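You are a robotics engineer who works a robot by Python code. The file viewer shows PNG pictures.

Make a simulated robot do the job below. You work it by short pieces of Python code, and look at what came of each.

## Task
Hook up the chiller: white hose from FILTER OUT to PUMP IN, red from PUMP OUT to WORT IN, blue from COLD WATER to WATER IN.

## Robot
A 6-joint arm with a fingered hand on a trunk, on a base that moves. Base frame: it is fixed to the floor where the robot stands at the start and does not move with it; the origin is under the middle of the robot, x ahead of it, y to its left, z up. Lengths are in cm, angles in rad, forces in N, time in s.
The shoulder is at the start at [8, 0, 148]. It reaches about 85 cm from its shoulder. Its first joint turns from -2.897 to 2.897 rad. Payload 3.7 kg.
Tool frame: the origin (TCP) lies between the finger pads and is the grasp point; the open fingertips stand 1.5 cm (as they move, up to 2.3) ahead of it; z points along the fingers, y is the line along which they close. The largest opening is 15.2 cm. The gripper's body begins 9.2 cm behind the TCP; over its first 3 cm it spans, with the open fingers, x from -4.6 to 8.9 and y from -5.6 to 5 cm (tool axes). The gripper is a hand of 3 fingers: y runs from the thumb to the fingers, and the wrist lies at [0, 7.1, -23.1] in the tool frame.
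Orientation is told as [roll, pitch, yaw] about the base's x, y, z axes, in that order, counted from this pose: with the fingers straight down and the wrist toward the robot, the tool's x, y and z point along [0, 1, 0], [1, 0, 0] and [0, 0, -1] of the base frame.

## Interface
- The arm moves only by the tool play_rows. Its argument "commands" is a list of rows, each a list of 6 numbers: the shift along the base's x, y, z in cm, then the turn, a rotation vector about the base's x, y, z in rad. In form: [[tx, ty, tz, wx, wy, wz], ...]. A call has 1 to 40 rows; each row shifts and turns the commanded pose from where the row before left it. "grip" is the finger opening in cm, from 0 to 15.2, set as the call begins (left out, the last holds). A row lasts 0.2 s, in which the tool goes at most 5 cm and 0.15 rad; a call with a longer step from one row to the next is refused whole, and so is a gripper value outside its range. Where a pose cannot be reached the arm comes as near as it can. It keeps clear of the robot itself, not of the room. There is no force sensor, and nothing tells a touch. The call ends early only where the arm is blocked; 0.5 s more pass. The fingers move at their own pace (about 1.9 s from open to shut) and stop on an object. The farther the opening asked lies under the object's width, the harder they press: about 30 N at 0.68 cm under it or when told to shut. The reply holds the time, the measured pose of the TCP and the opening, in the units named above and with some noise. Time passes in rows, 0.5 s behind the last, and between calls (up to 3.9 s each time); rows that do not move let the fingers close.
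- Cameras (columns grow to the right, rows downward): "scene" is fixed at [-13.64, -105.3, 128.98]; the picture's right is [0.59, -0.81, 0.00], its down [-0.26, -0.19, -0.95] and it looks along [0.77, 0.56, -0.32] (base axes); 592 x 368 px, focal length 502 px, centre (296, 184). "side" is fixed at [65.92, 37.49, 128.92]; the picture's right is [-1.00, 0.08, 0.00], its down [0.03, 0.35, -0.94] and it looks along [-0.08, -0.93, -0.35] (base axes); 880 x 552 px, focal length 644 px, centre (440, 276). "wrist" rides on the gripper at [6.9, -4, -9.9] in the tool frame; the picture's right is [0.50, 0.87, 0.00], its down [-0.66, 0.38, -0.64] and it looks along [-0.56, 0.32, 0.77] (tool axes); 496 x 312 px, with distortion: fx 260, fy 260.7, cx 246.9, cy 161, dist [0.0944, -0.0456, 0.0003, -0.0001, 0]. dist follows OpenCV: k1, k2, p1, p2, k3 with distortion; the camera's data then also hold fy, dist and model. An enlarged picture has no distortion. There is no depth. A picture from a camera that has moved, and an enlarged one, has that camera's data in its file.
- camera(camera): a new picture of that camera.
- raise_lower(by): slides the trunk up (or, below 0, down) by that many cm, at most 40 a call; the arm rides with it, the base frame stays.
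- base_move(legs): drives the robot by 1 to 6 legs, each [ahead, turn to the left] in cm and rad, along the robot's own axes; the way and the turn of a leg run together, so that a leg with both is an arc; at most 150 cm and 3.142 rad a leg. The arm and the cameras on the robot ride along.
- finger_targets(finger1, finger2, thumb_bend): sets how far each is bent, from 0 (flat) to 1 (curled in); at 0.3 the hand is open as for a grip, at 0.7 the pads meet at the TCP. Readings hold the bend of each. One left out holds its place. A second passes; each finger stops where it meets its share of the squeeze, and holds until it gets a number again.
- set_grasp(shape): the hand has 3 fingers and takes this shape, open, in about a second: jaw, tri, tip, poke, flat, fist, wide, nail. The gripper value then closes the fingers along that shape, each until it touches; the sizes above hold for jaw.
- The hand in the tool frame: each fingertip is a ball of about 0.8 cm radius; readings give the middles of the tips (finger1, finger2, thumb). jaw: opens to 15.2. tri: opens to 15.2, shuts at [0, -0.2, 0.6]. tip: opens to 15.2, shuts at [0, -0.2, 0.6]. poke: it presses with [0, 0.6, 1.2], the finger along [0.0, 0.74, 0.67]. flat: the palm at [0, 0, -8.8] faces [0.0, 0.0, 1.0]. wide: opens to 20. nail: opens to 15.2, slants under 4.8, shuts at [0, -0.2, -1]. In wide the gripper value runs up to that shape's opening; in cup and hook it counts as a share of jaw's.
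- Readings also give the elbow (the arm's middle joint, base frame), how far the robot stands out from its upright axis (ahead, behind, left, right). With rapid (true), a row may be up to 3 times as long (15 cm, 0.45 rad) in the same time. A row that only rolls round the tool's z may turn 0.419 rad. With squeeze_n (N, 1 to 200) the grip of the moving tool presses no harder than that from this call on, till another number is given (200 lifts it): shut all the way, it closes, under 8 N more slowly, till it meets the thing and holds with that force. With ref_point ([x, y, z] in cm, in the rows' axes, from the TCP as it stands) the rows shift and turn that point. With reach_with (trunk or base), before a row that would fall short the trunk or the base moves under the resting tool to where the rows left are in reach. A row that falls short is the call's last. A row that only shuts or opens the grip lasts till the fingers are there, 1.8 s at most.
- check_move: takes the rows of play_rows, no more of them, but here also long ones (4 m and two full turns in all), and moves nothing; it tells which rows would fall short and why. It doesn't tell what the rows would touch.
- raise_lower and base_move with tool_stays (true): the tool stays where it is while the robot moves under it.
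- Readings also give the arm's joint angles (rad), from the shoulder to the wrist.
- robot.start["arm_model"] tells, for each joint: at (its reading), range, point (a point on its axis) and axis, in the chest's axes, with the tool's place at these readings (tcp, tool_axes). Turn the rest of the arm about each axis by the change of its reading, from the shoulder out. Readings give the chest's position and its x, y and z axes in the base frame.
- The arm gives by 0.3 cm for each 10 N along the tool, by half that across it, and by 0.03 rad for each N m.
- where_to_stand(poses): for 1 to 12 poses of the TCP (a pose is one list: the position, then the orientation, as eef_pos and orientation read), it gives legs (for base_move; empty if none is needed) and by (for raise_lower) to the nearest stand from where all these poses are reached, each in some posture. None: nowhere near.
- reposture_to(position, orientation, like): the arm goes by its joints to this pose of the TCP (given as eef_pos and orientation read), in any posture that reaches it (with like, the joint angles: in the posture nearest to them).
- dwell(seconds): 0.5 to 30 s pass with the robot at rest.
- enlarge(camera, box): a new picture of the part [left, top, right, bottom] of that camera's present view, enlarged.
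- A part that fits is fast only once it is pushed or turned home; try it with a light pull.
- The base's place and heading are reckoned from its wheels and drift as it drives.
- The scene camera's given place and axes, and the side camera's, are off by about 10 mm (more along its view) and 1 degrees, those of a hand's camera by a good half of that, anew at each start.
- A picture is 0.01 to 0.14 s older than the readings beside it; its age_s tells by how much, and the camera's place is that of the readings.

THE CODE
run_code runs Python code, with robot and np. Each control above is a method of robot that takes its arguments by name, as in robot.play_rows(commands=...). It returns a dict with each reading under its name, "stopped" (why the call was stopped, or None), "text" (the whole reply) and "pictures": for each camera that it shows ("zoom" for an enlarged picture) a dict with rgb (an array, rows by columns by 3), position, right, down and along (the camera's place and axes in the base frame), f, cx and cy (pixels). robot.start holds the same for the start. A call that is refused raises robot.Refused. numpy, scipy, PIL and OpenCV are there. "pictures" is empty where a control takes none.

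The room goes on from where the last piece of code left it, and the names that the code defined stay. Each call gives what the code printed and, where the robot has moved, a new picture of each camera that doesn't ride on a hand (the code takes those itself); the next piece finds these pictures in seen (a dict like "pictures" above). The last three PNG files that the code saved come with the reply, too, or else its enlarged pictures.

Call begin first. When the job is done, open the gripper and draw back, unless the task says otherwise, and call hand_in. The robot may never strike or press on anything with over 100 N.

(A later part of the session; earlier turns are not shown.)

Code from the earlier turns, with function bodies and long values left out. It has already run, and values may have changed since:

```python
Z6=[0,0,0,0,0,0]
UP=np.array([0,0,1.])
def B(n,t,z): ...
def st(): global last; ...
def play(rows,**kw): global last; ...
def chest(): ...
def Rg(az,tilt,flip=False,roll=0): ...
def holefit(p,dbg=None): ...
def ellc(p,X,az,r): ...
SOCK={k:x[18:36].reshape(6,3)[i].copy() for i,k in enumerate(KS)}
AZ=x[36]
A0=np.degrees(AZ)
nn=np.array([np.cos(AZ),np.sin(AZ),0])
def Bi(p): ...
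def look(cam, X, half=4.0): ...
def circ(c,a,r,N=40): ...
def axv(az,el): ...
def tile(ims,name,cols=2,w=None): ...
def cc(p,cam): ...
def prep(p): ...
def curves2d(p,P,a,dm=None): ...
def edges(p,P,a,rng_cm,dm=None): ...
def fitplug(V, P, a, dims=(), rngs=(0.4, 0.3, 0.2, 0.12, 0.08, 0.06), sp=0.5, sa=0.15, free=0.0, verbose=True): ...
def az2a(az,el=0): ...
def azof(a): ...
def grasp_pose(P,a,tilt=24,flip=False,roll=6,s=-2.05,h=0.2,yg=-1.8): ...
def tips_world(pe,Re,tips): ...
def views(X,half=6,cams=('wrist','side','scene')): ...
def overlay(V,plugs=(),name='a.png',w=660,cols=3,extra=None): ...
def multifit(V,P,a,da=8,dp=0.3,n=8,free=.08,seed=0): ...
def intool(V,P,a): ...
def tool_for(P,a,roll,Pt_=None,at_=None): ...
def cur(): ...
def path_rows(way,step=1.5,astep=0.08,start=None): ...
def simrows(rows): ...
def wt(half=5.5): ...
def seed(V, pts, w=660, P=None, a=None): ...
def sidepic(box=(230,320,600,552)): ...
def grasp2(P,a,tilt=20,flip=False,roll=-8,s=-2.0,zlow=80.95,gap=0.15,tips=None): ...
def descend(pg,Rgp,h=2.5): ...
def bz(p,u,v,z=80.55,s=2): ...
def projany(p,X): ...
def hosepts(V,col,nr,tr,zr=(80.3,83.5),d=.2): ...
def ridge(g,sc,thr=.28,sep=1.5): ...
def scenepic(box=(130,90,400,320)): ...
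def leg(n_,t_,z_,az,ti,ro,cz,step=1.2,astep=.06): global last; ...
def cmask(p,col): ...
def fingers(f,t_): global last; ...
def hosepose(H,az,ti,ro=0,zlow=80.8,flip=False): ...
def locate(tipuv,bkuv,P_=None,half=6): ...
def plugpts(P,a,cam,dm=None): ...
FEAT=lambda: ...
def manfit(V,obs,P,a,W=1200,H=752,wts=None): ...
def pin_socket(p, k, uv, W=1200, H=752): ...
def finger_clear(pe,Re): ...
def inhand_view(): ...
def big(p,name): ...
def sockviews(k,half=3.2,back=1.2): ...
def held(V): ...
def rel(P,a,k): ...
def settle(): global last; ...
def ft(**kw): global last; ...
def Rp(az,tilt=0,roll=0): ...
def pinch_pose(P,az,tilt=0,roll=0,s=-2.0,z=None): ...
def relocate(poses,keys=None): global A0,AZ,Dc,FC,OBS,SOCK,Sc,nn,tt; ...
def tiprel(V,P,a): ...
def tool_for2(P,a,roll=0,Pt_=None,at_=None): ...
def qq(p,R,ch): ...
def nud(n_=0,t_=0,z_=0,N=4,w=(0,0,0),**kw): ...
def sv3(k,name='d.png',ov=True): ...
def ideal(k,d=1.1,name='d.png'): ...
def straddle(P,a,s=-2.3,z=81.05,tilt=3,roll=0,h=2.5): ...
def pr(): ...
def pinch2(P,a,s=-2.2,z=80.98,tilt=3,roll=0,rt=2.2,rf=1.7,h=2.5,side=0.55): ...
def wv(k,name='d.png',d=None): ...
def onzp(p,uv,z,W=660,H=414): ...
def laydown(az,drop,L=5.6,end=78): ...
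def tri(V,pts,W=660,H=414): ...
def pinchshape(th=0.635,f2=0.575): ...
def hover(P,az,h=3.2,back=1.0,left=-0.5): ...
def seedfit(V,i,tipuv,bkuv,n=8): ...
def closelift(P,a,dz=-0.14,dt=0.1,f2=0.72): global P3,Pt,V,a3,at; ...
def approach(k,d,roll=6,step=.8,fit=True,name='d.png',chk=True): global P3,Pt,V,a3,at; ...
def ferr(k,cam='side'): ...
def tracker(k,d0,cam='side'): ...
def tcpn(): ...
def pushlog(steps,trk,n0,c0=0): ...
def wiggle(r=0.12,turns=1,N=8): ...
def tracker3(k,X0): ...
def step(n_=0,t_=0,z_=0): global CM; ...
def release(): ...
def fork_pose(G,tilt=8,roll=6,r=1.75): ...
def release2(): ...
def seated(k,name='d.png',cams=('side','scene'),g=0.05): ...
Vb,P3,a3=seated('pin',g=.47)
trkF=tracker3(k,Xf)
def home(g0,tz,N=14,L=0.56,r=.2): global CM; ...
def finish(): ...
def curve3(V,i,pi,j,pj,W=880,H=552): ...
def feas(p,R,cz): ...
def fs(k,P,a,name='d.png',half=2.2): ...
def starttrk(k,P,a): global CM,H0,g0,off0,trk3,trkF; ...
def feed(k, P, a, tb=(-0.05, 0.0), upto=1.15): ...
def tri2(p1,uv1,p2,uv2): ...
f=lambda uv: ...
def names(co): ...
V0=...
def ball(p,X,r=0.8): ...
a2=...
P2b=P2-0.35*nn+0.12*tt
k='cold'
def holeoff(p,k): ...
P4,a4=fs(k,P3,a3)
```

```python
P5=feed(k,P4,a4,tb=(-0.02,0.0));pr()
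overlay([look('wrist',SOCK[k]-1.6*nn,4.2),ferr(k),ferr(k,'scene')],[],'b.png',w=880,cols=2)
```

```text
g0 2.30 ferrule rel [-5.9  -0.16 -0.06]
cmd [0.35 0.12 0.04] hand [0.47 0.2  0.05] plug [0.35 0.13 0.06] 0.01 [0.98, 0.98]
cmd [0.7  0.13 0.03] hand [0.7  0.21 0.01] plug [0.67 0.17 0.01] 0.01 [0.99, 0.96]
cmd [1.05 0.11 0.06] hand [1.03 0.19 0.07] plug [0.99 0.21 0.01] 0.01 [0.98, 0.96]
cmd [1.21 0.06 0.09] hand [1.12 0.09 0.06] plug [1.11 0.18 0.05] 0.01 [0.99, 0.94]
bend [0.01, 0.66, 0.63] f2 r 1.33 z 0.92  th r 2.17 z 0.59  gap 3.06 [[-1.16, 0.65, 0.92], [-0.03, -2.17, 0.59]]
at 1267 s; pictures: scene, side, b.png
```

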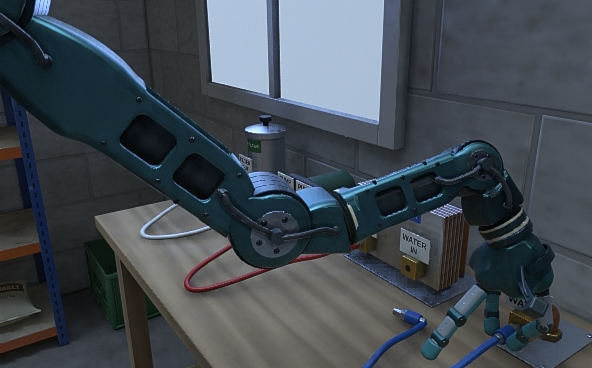

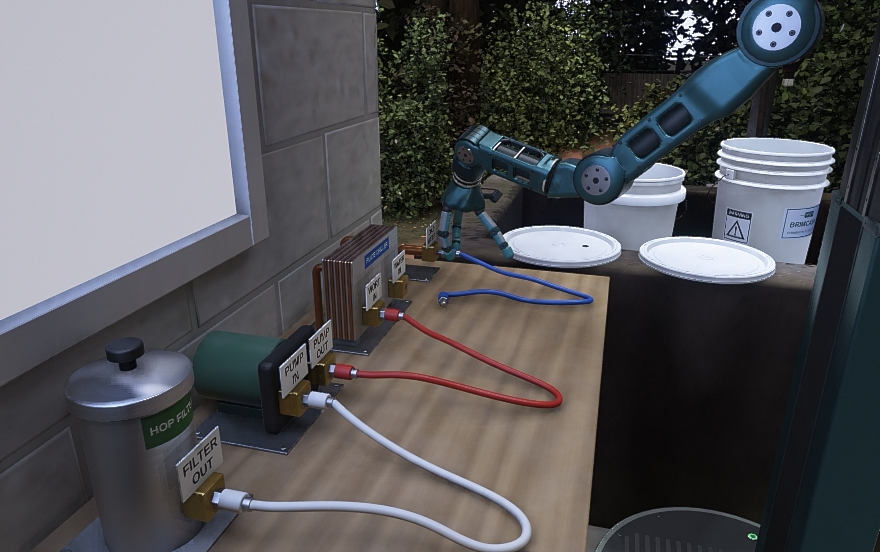

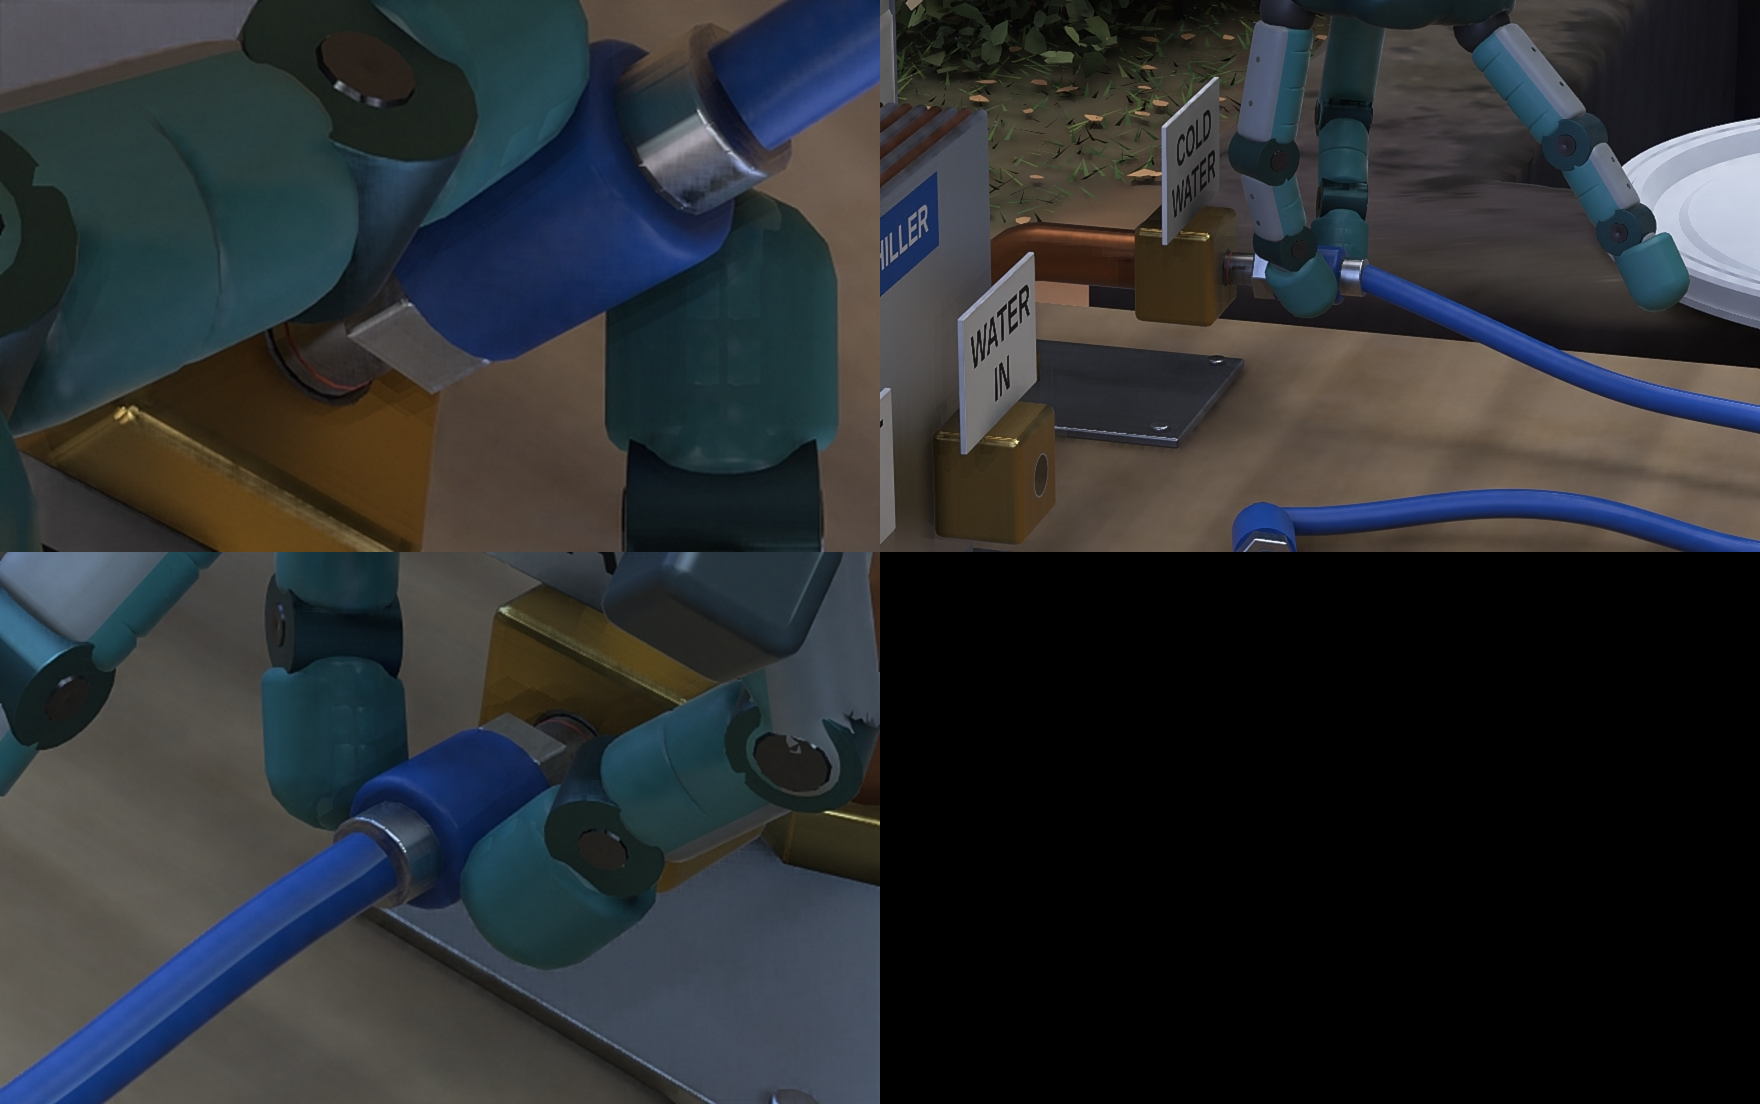

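```python
starttrk(k,P5,a4)
step(.3,0,0);step(.3);step(.25)
home(g0,(-0.03,0.02),N=12,r=.2)
overlay([look('wrist',SOCK[k]-2.0*nn,4.2),ferr(k),ferr(k,'scene')],[],'a.png',w=880,cols=2)
```

```text
g0 1.19 ferrule rel [-4.79  0.02 -0.01]
cmd [0.3 0.  0. ] hand [0.17 0.08 0.04] plug [ 0.13 -0.05  0.01] 0.0 [0.98, 0.96]
cmd [0.6 0.  0. ] hand [0.52 0.01 0.12] plug [ 0.41 -0.08  0.1 ] 0.02 [0.99, 0.98]
cmd [0.85 0.   0.  ] hand [ 0.62 -0.03 -0.  ] plug [ 0.57 -0.07  0.02] 0.0 [0.98, 0.96]
cmd [0.85 0.   0.  ] lag [0.23 0.03 0.  ] plug [ 0.57 -0.07  0.02] gap 0.62 0.0 [0.98, 0.96] [[-1.16, 0.65, 0.92], [-0.03, -2.17, 0.59]]
cmd [1.15 0.02 0.  ] lag [ 0.17 -0.05  0.06] plug [ 0.76 -0.2  -0.01] gap 0.43 0.01 [0.97, 0.95] [[-1.05, 0.66, 0.78], [-0.02, -2.37, 0.73]]
cmd [1.45 0.13 0.02] lag [ 0.38 -0.09  0.12] plug [0.84 0.07 0.02] gap 0.35 0.0 [0.98, 0.95] [[-1.09, 0.61, 0.92], [-0.01, -2.29, 0.6]]
cmd [1.63 0.07 0.02] lag [ 0.37 -0.06  0.04] plug [ 0.9   0.08 -0.01] gap 0.29 0.0 [0.96, 0.95] [[-1.09, 0.61, 0.92], [-0.01, -2.29, 0.6]]
cmd [1.83 0.   0.04] lag [ 0.36 -0.08  0.06] plug [ 1.08 -0.12 -0.02] gap 0.11 0.01 [0.89, 0.96] [[-1.01, 0.59, 0.77], [0.05, -2.38, 0.7]]
cmd [2.02 0.05 0.06] lag [ 0.4  -0.11  0.07] plug [ 1.2  -0.02  0.03] gap -0.01 0.01 [0.96, 0.97] [[-1.01, 0.59, 0.77], [0.03, -2.26, 0.54]]
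cmd [2.19 0.05 0.05] lag [ 0.23 -0.11  0.07] plug [ 1.22 -0.   -0.1 ] gap -0.03 0.0 [0.97, 0.95] [[-1.14, 0.66, 0.92], [0.03, -2.31, 0.73]]
cmd [2.49 0.03 0.13] lag [ 0.4  -0.14  0.05] plug [ 1.23 -0.02 -0.1 ] gap -0.04 0.0 [0.97, 0.92] [[-1.14, 0.66, 0.92], [0.04, -2.33, 0.82]]
cmd [2.65 0.02 0.2 ] lag [ 0.44 -0.1  -0.01] plug [ 1.23 -0.02 -0.1 ] gap -0.04 0.0 [0.97, 0.93] [[-1.07, 0.62, 0.85], [0.04, -2.33, 0.82]]
slipping
at 1293 s; pictures: scene, side, a.png
```

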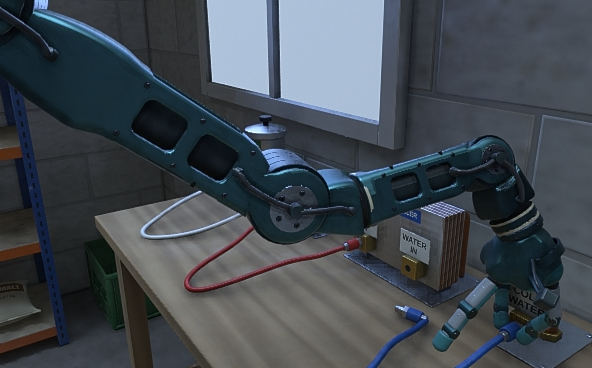

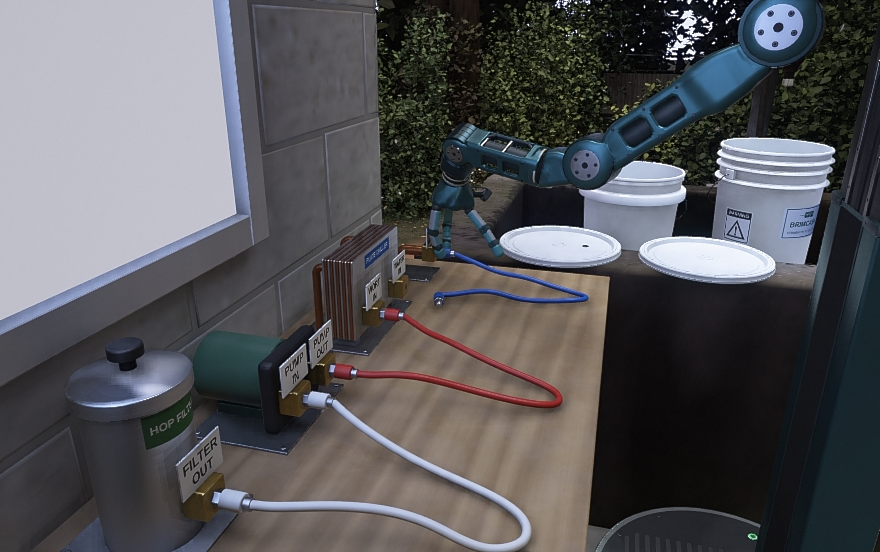

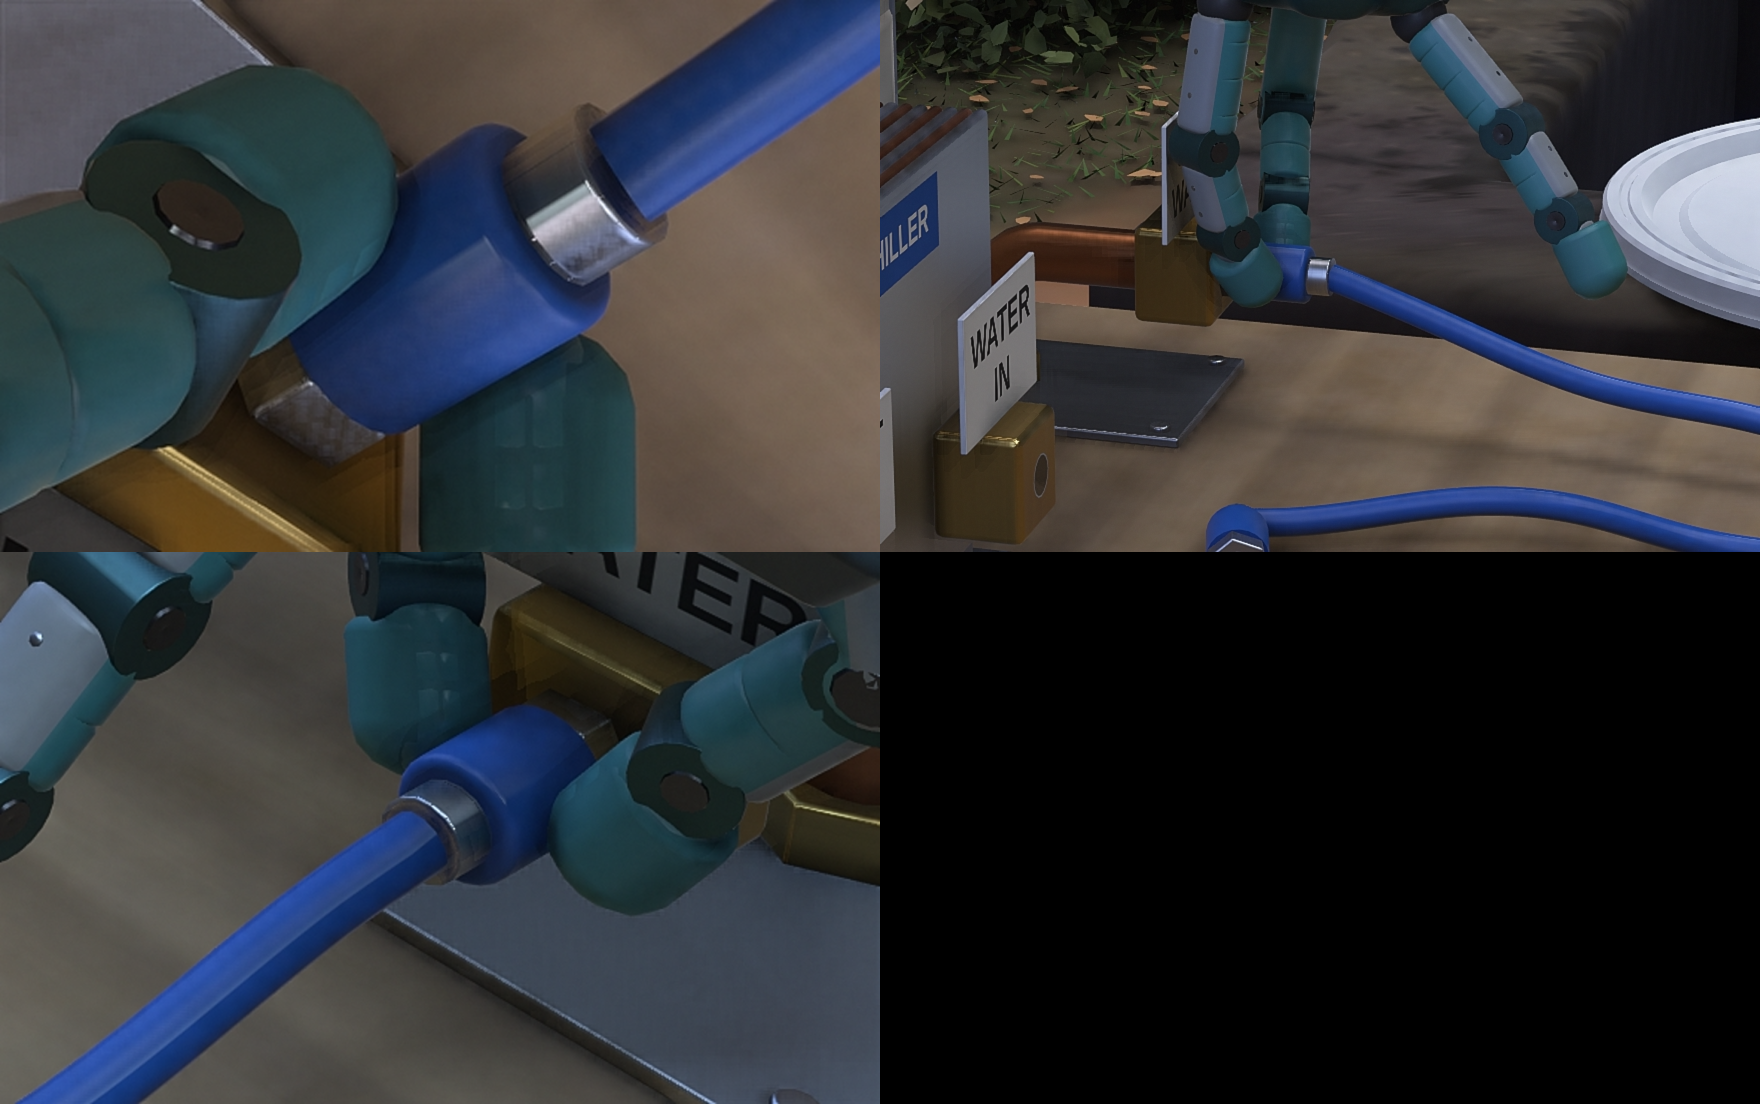

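```python
step(-0.5,0.05,0);step(-0.25)
ft(finger2=0.64,thumb_bend=0.61);settle();pr();nud(-1.2,0,0,4);ft(finger2=0.58,thumb_bend=0.57);nud(-1.5,0,0.6,2);nud(-2,0,5,4)
print(trkF())
_=seated('cold')
```

```text
cmd [2.15 0.07 0.2 ] hand [2.14 0.14 0.17] plug [ 1.23 -0.02 -0.09] 0.0 [0.97, 0.94]
cmd [1.9  0.07 0.2 ] hand [2.12 0.13 0.17] plug [ 1.23 -0.02 -0.1 ] 0.0 [0.97, 0.94]
bend [0.01, 0.64, 0.61] f2 r 1.99 z 0.60  th r 2.53 z 0.66  gap 3.92 [[-1.72, 1.0, 0.6], [-0.01, -2.53, 0.66]]
(array([ 1.23, -0.02, -0.1 ]), 0.0, [0.97, 0.93])
score 91.9 P [ 84.06 -69.75  85.48] az -2.9 el 0.1 n [50, 57] off [0.0, -0.03, -0.01, 0.02] {}
nut [ 0.02 -0.08 -0.02] tip [ 1.61 -0.16 -0.02] az -2.9 el 0.1
at 1300 s; pictures: scene, side, d.png
```

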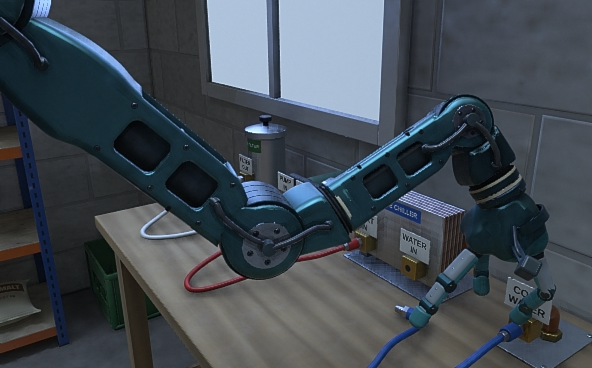

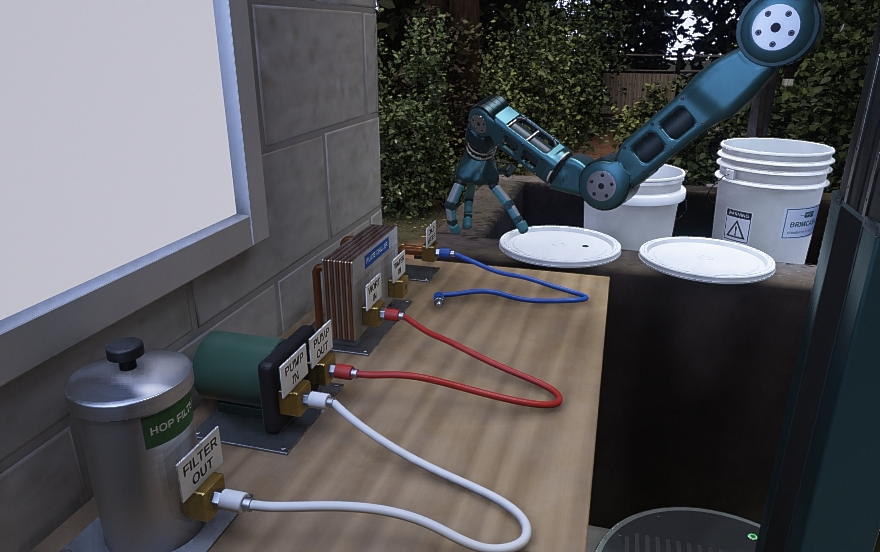

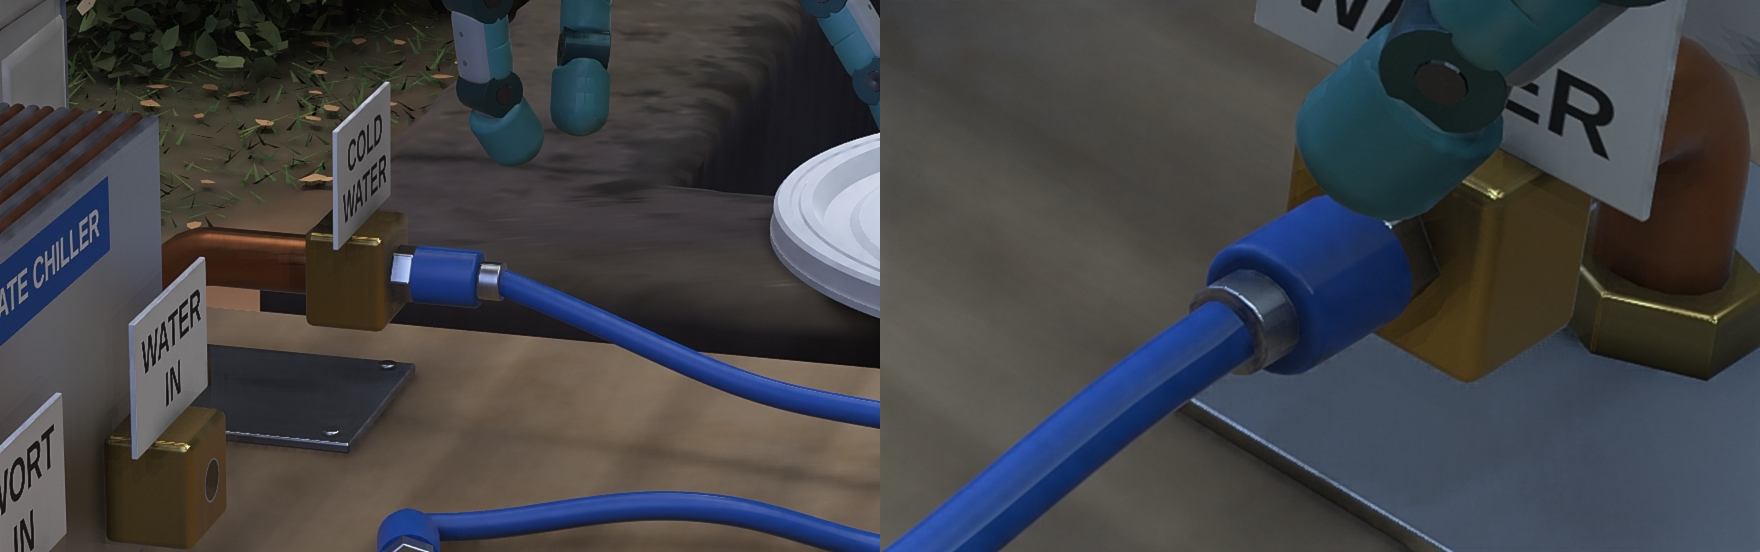

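```python
nud(-3,0,1,2)
last=robot.raise_lower(by=7.0)
play([Z6],squeeze_n=20);fingers(0.70,0.575)
leg(71,-56,90,5,5,0,138,step=2,astep=.1)
X=B(75,-58,81)
V=[look('wrist',X,9),look('side',X,7),look('scene',X,7)]
overlay(V,[],'a.png',w=880,cols=2)
```

```text
{'gripper_width': 2.34, 'bend': [0.69, 0.7, 0.58], 'fingertips': [[0.81, 0.48, 0.53], [-0.77, 0.4, 0.76], [0.0, -3.27, 0.74]]}
sim ok: rows 9 min margin 0.28 elbow z 107.4 q [-0.05  0.38  1.52 -0.71 -1.73 -1.76]
{'eef_pos': [46.87, -77.45, 89.78], 'gripper_width': 2.34, 'stopped': None}
at 1308 s; pictures: scene, side, a.png
```

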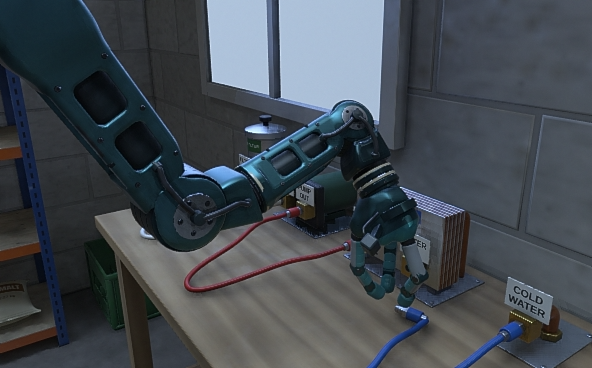

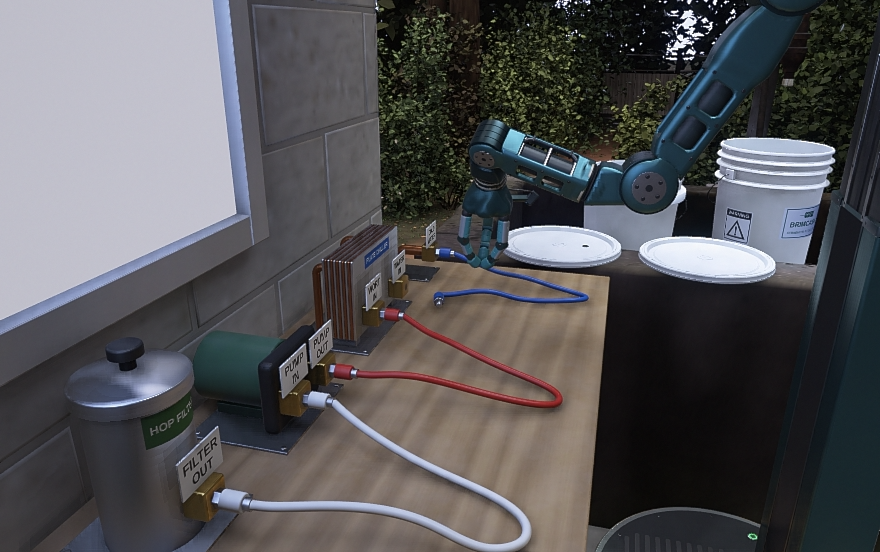

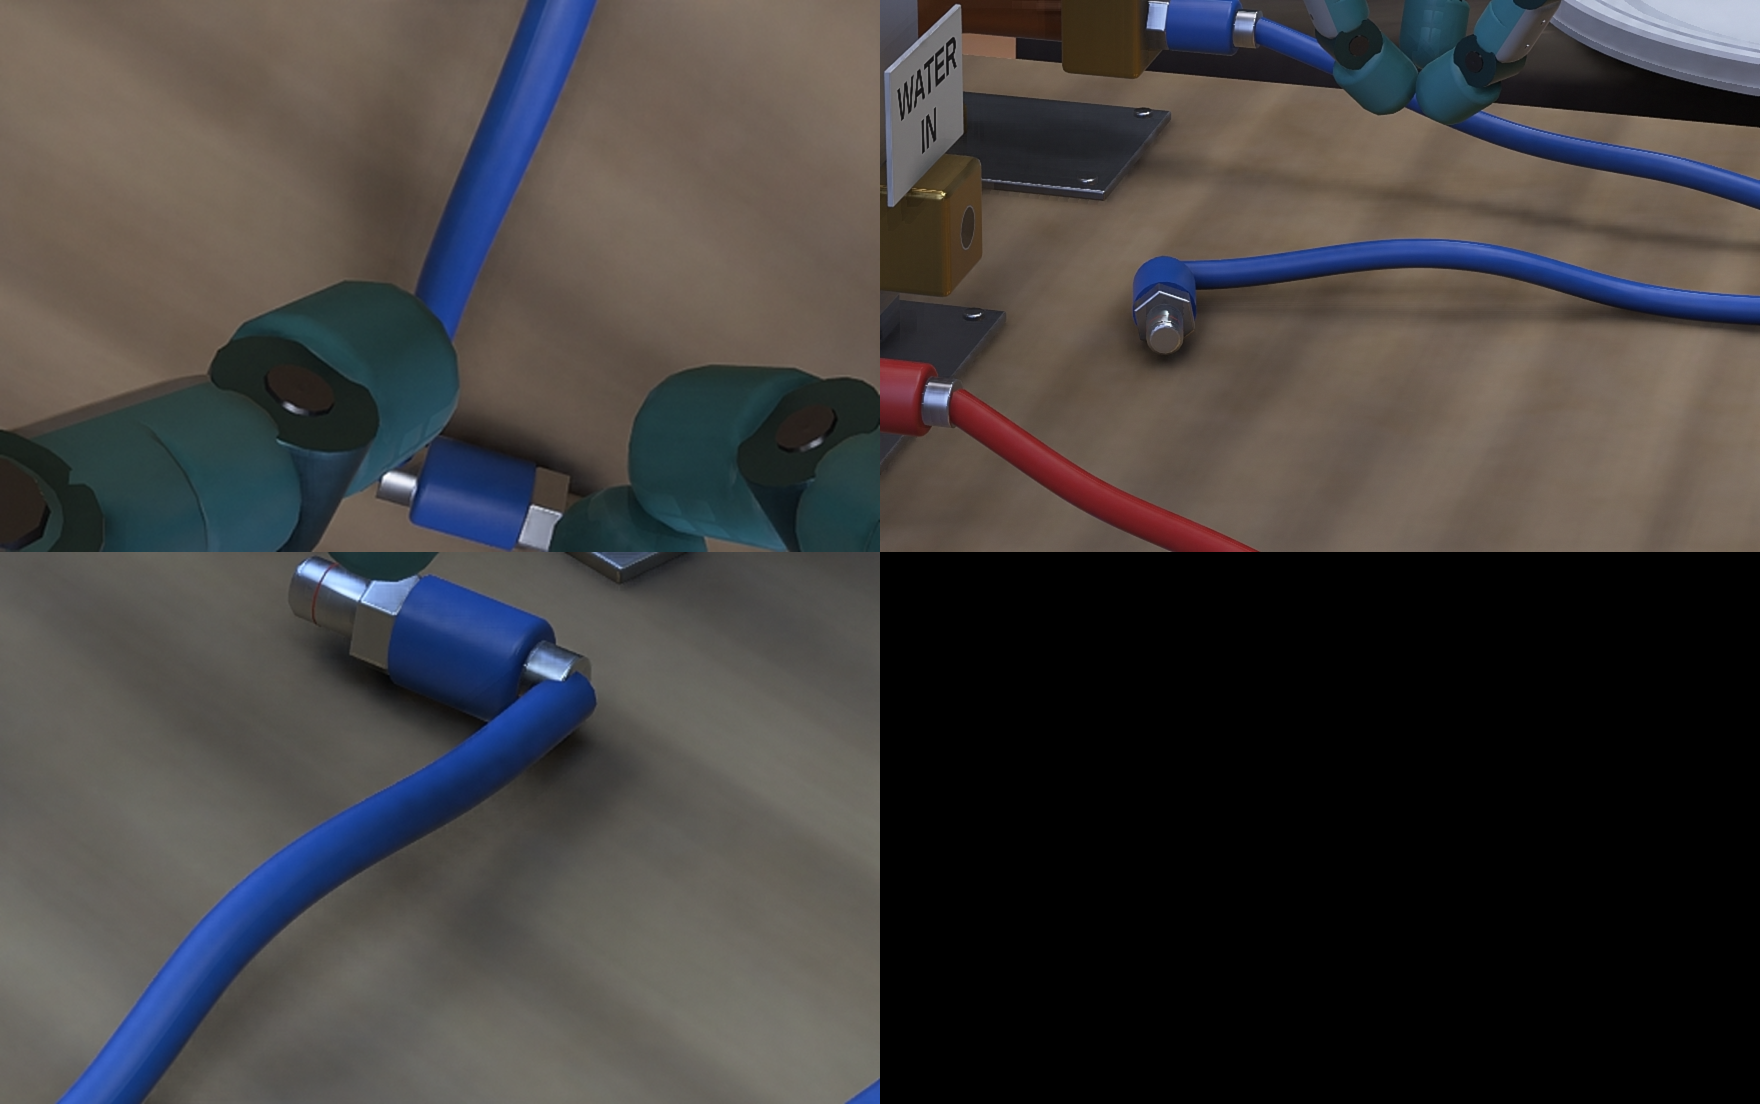

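```python
UB=curve3(V,1,[(1210,274),(1270,269),(1330,260),(1380,254),(1430,252),(1490,259),(1550,275)],2,[(580,690),(510,745),(430,797),(350,843),(270,900),(200,965),(150,1030),(100,1100)])
H=UB[2]*0.6+UB[3]*0.4;azH=azof((UB[1]-UB[4])/np.linalg.norm(UB[1]-UB[4]))-A0;print(Bi(H),azH)
```

```text
[ 78.52 -56.96  81.09] e 0.00
[ 76.58 -57.42  81.3 ] e 0.00
[ 74.64 -57.9   81.65] e 0.01
[ 73.02 -58.23  81.92] e 0.01
[ 71.39 -58.52  82.05] e 0.01
[ 69.42 -58.8   81.91] e 0.01
[ 67.45 -59.17  81.42] e 0.01
[ 73.99 -58.03  81.76] 11.967459143676892
at 1308 s; pictures: none, as the robot has not moved
```

```python
H=B(73.3,-58.15,81.87)
pg,R=hosepose(H,11,0,zlow=81.7)
lf=np.cross(UP,az2a(11))
rows=path_rows([(pg+2.5*UP,R),(pg,R)],step=1.5,astep=.08)
if simrows(rows):
    descend(pg,R,h=2.5)
    play([[*(-lf*0.3),0,0,0]]*2)
    ft(thumb_bend=0.73);settle();print(last['bend'],last['fingertips'],last['gripper_width'])
    nud(0,0,1.5,3);print(last['gripper_width'])
    if 0.55<last['gripper_width']<1.2:
        nud(0,0,6.3,7)
        rows=path_rows([(B(73.8,-48.5,90.2),Rg(A0+6,0))],step=.8,astep=.04)
        if simrows(rows):play(rows)
        last=robot.dwell(seconds=1.5);print(last['gripper_width'])
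V=views(B(78,-49,85.5),8);overlay(V,[],'a.png')
```

```text
[[ 72.15 -56.44  81.93]
 [ 73.72 -56.22  81.7 ]
 [ 73.66 -59.97  81.72]]
sim ok: rows 6 min margin 0.32 elbow z 107.8 q [-0.03  0.48  1.09 -0.69 -1.46 -1.7 ]
at [ 48.18 -78.92  85.08] err [-0.09 -0.01  0.12] aerr [0.005, 0.0, 0.0] q [-0.03, 0.469, 0.0, 1.203, -0.682, -1.541, -1.77] chz 137.8
off [-0.07  0.06  0.01]
[0.69, 0.69, 0.68] [[0.72, 0.48, 0.74], [-0.76, 0.51, 0.72], [-0.02, -1.84, 0.9]] 0.92
0.93
sim ok: rows 12 min margin 0.19 elbow z 109.3 q [-0.21  0.56  1.25 -0.72 -1.81 -1.65]
0.94
at 1321 s; pictures: scene, side, a.png
```

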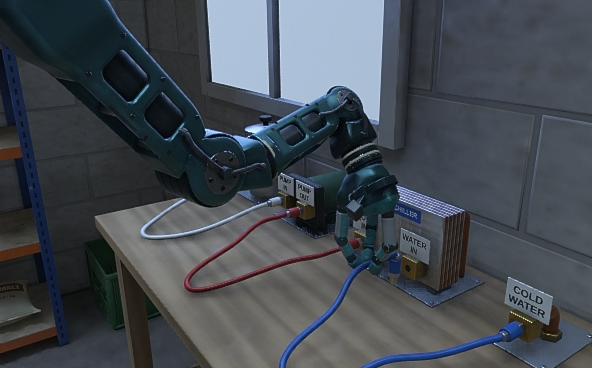

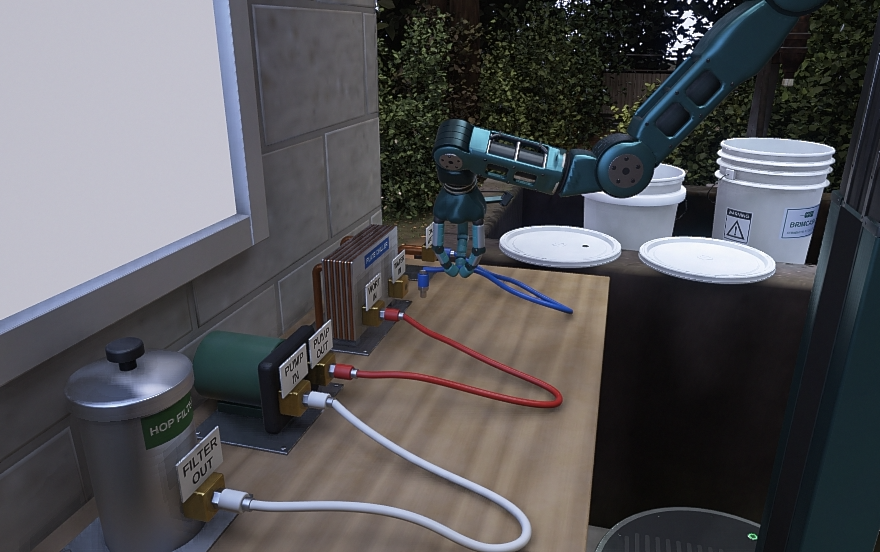

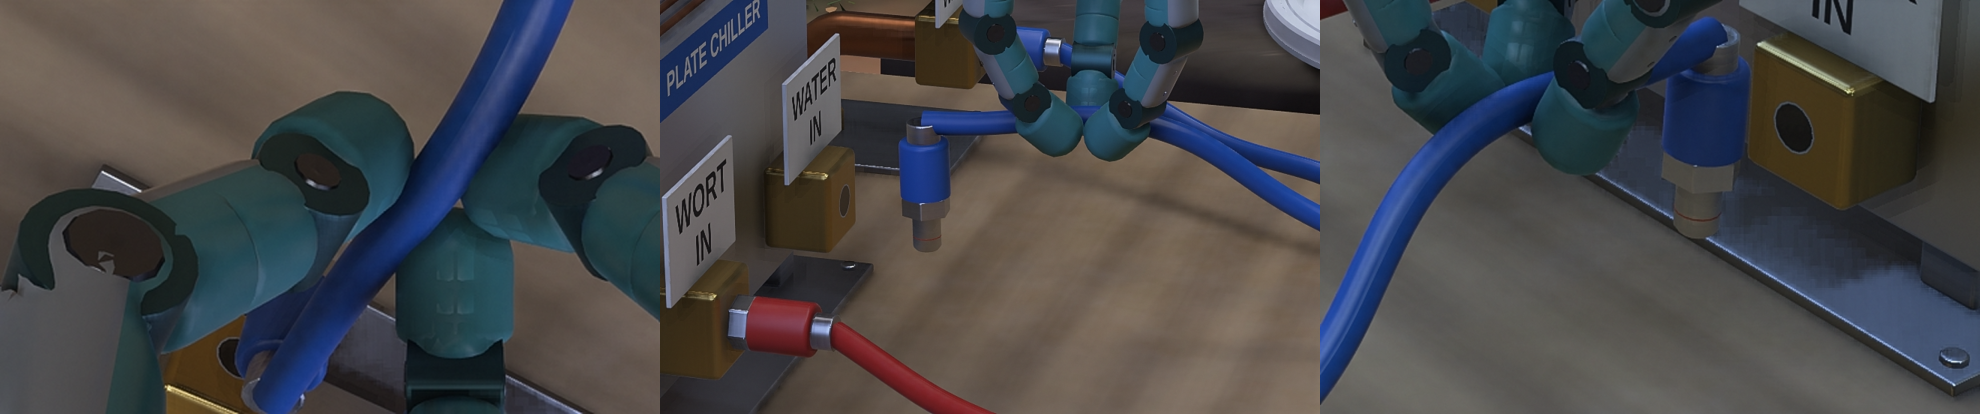

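```python
T=tri(V,[(1,(927,245)),(2,(1696,227))]);print(Bi(T),Bi(st()[0]))
nud(80.0-Bi(T)[0],-3.5,0,6);last=robot.dwell(seconds=1.5)
drop=T[2]-79.95+0.1;zend=Bi(st()[0])[2]-drop;end=np.degrees(np.arccos(max(0.2,1-(zend-82.1)/5.6)));print(drop,end)
rows=laydown(-5,drop,end=end)
if simrows(rows):
    play(rows);tw=tips_world(*cur(),np.array(last['fingertips']));print(tw)
    V0=views(B(76.5,-52,81),7)
    dz=min(0,81.3-tw[:,2].min());nud(0.2,0,max(dz,-.8),2)
    ft(thumb_bend=0.55);nud(0,.4,0,2);nud(0,0,4.5,4)
    pinchshape()
    V=views(B(76.5,-53,81),9);overlay(V0+V,[],'a.png')
```

```text
[ 80.49 -48.26  83.79] [ 73.89 -48.45  90.49]
3.935601221355489 78.09103078456424
sim ok: rows 11 min margin 0.25 elbow z 106.7 q [-0.17  0.33  1.31 -0.7  -1.66 -1.58]
[[ 66.96 -51.08  81.42]
 [ 68.62 -50.88  81.41]
 [ 68.1  -53.12  81.25]]
bend [0.03, 0.57, 0.63] f2 r 3.31 z 0.63  th r 2.06 z 0.56  gap 4.70 [[-2.87, 1.64, 0.63], [0.02, -2.06, 0.56]]
at 1338 s; pictures: scene, side, a.png
```

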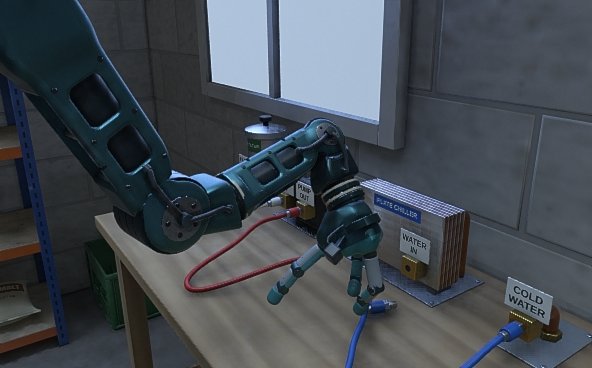

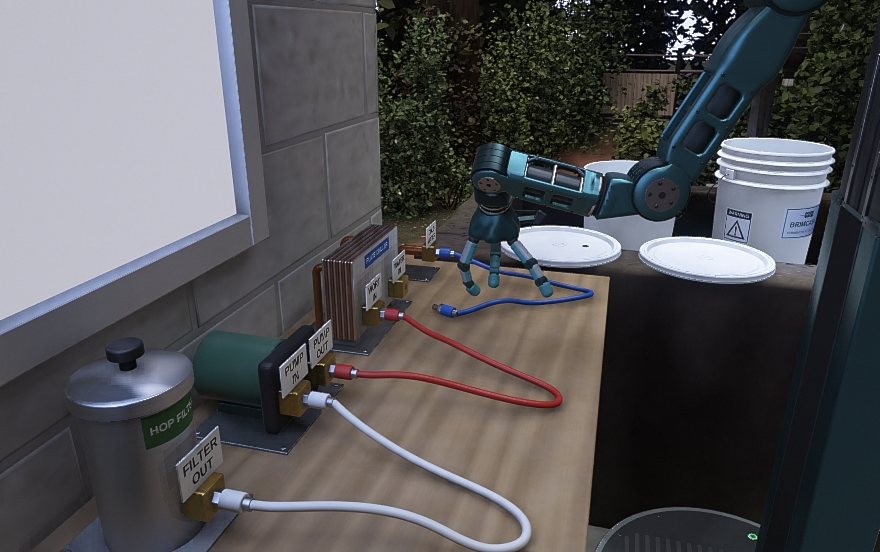

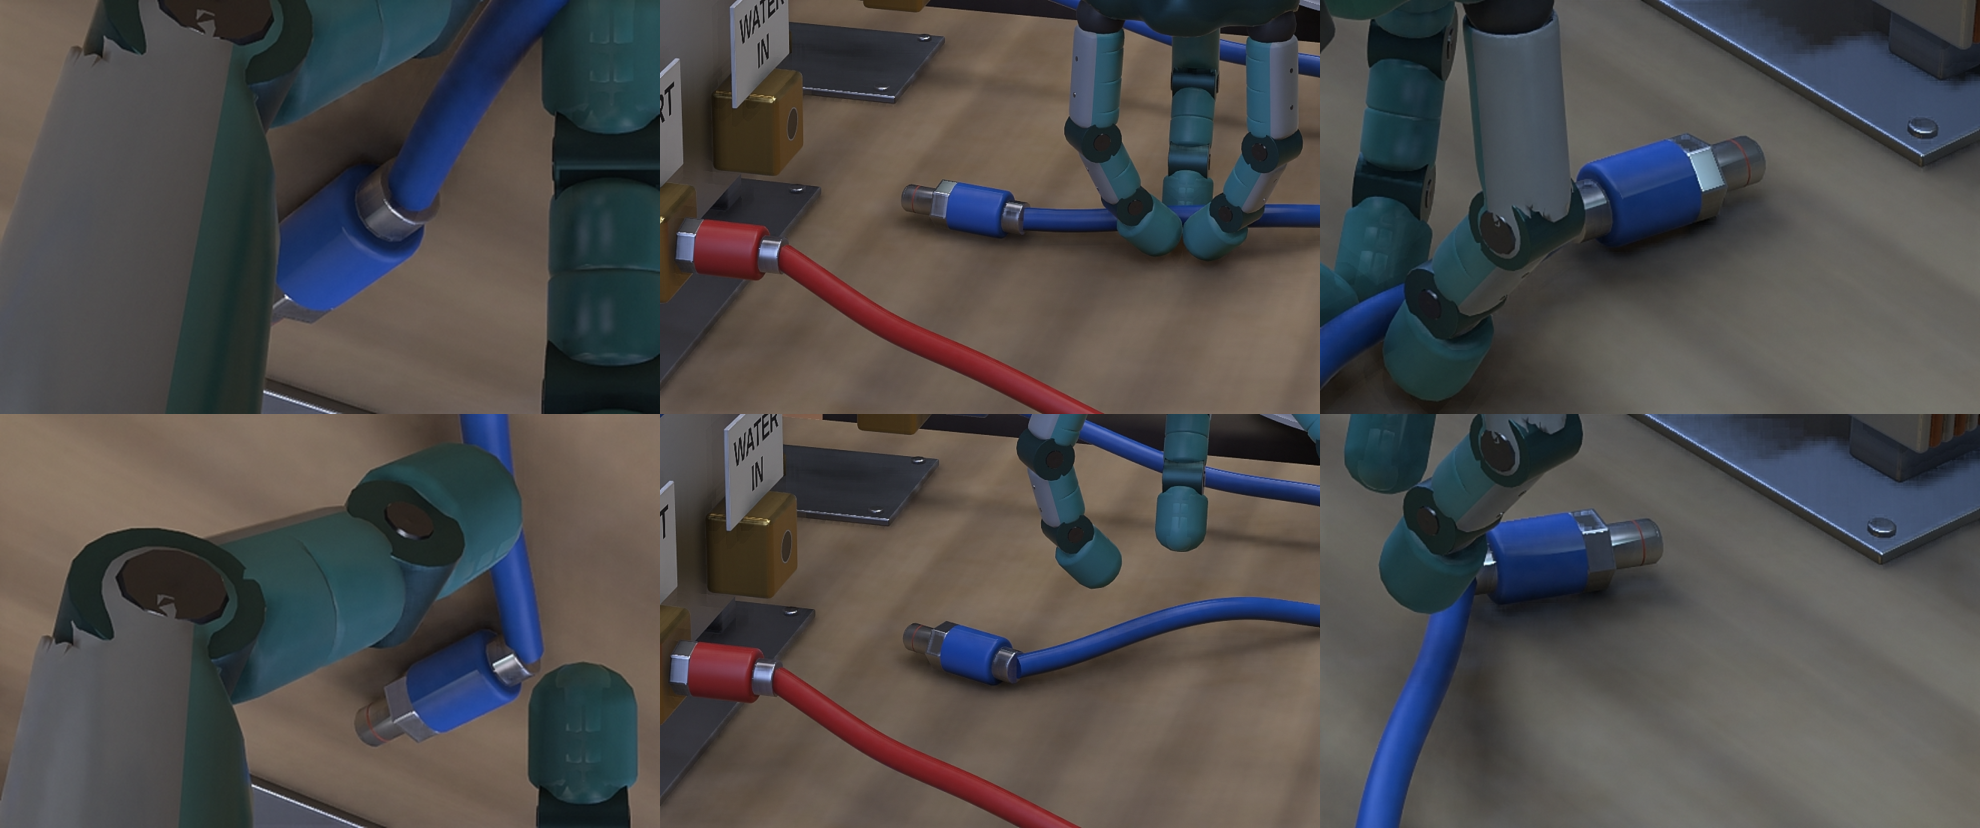

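```python
P2,a2=seedfit(V,0,(362,726-414),(530,657-414))
overlay(V,[(P2,a2)],'b.png')
if hover(P2,azof(a2)-A0):
    V=views(P2-1.2*a2,5.5)
    P2,a2=multifit(V,P2,a2,da=3,dp=.15,n=6)
    overlay(V,[(P2,a2)],'a.png')
```

```text
score 192.0 P [ 77.96 -49.65  80.97] az -20.9 el 0.4 n [90, 90, 80] off [-0.0, 0.1, 0.11, -0.13, -0.01, 0.08] {}
sim ok: rows 5 min margin 0.24 elbow z 107.3 q [-0.19  0.47  1.19 -0.65 -1.63 -1.47]
score 144.6 P [ 77.85 -49.87  81.04] az -21.5 el 0.2 n [19, 74, 74] off [-0.03, 0.02, -0.02, 0.0, -0.07, -0.0] {}
at 1339 s; pictures: scene, side, b.png, a.png
```

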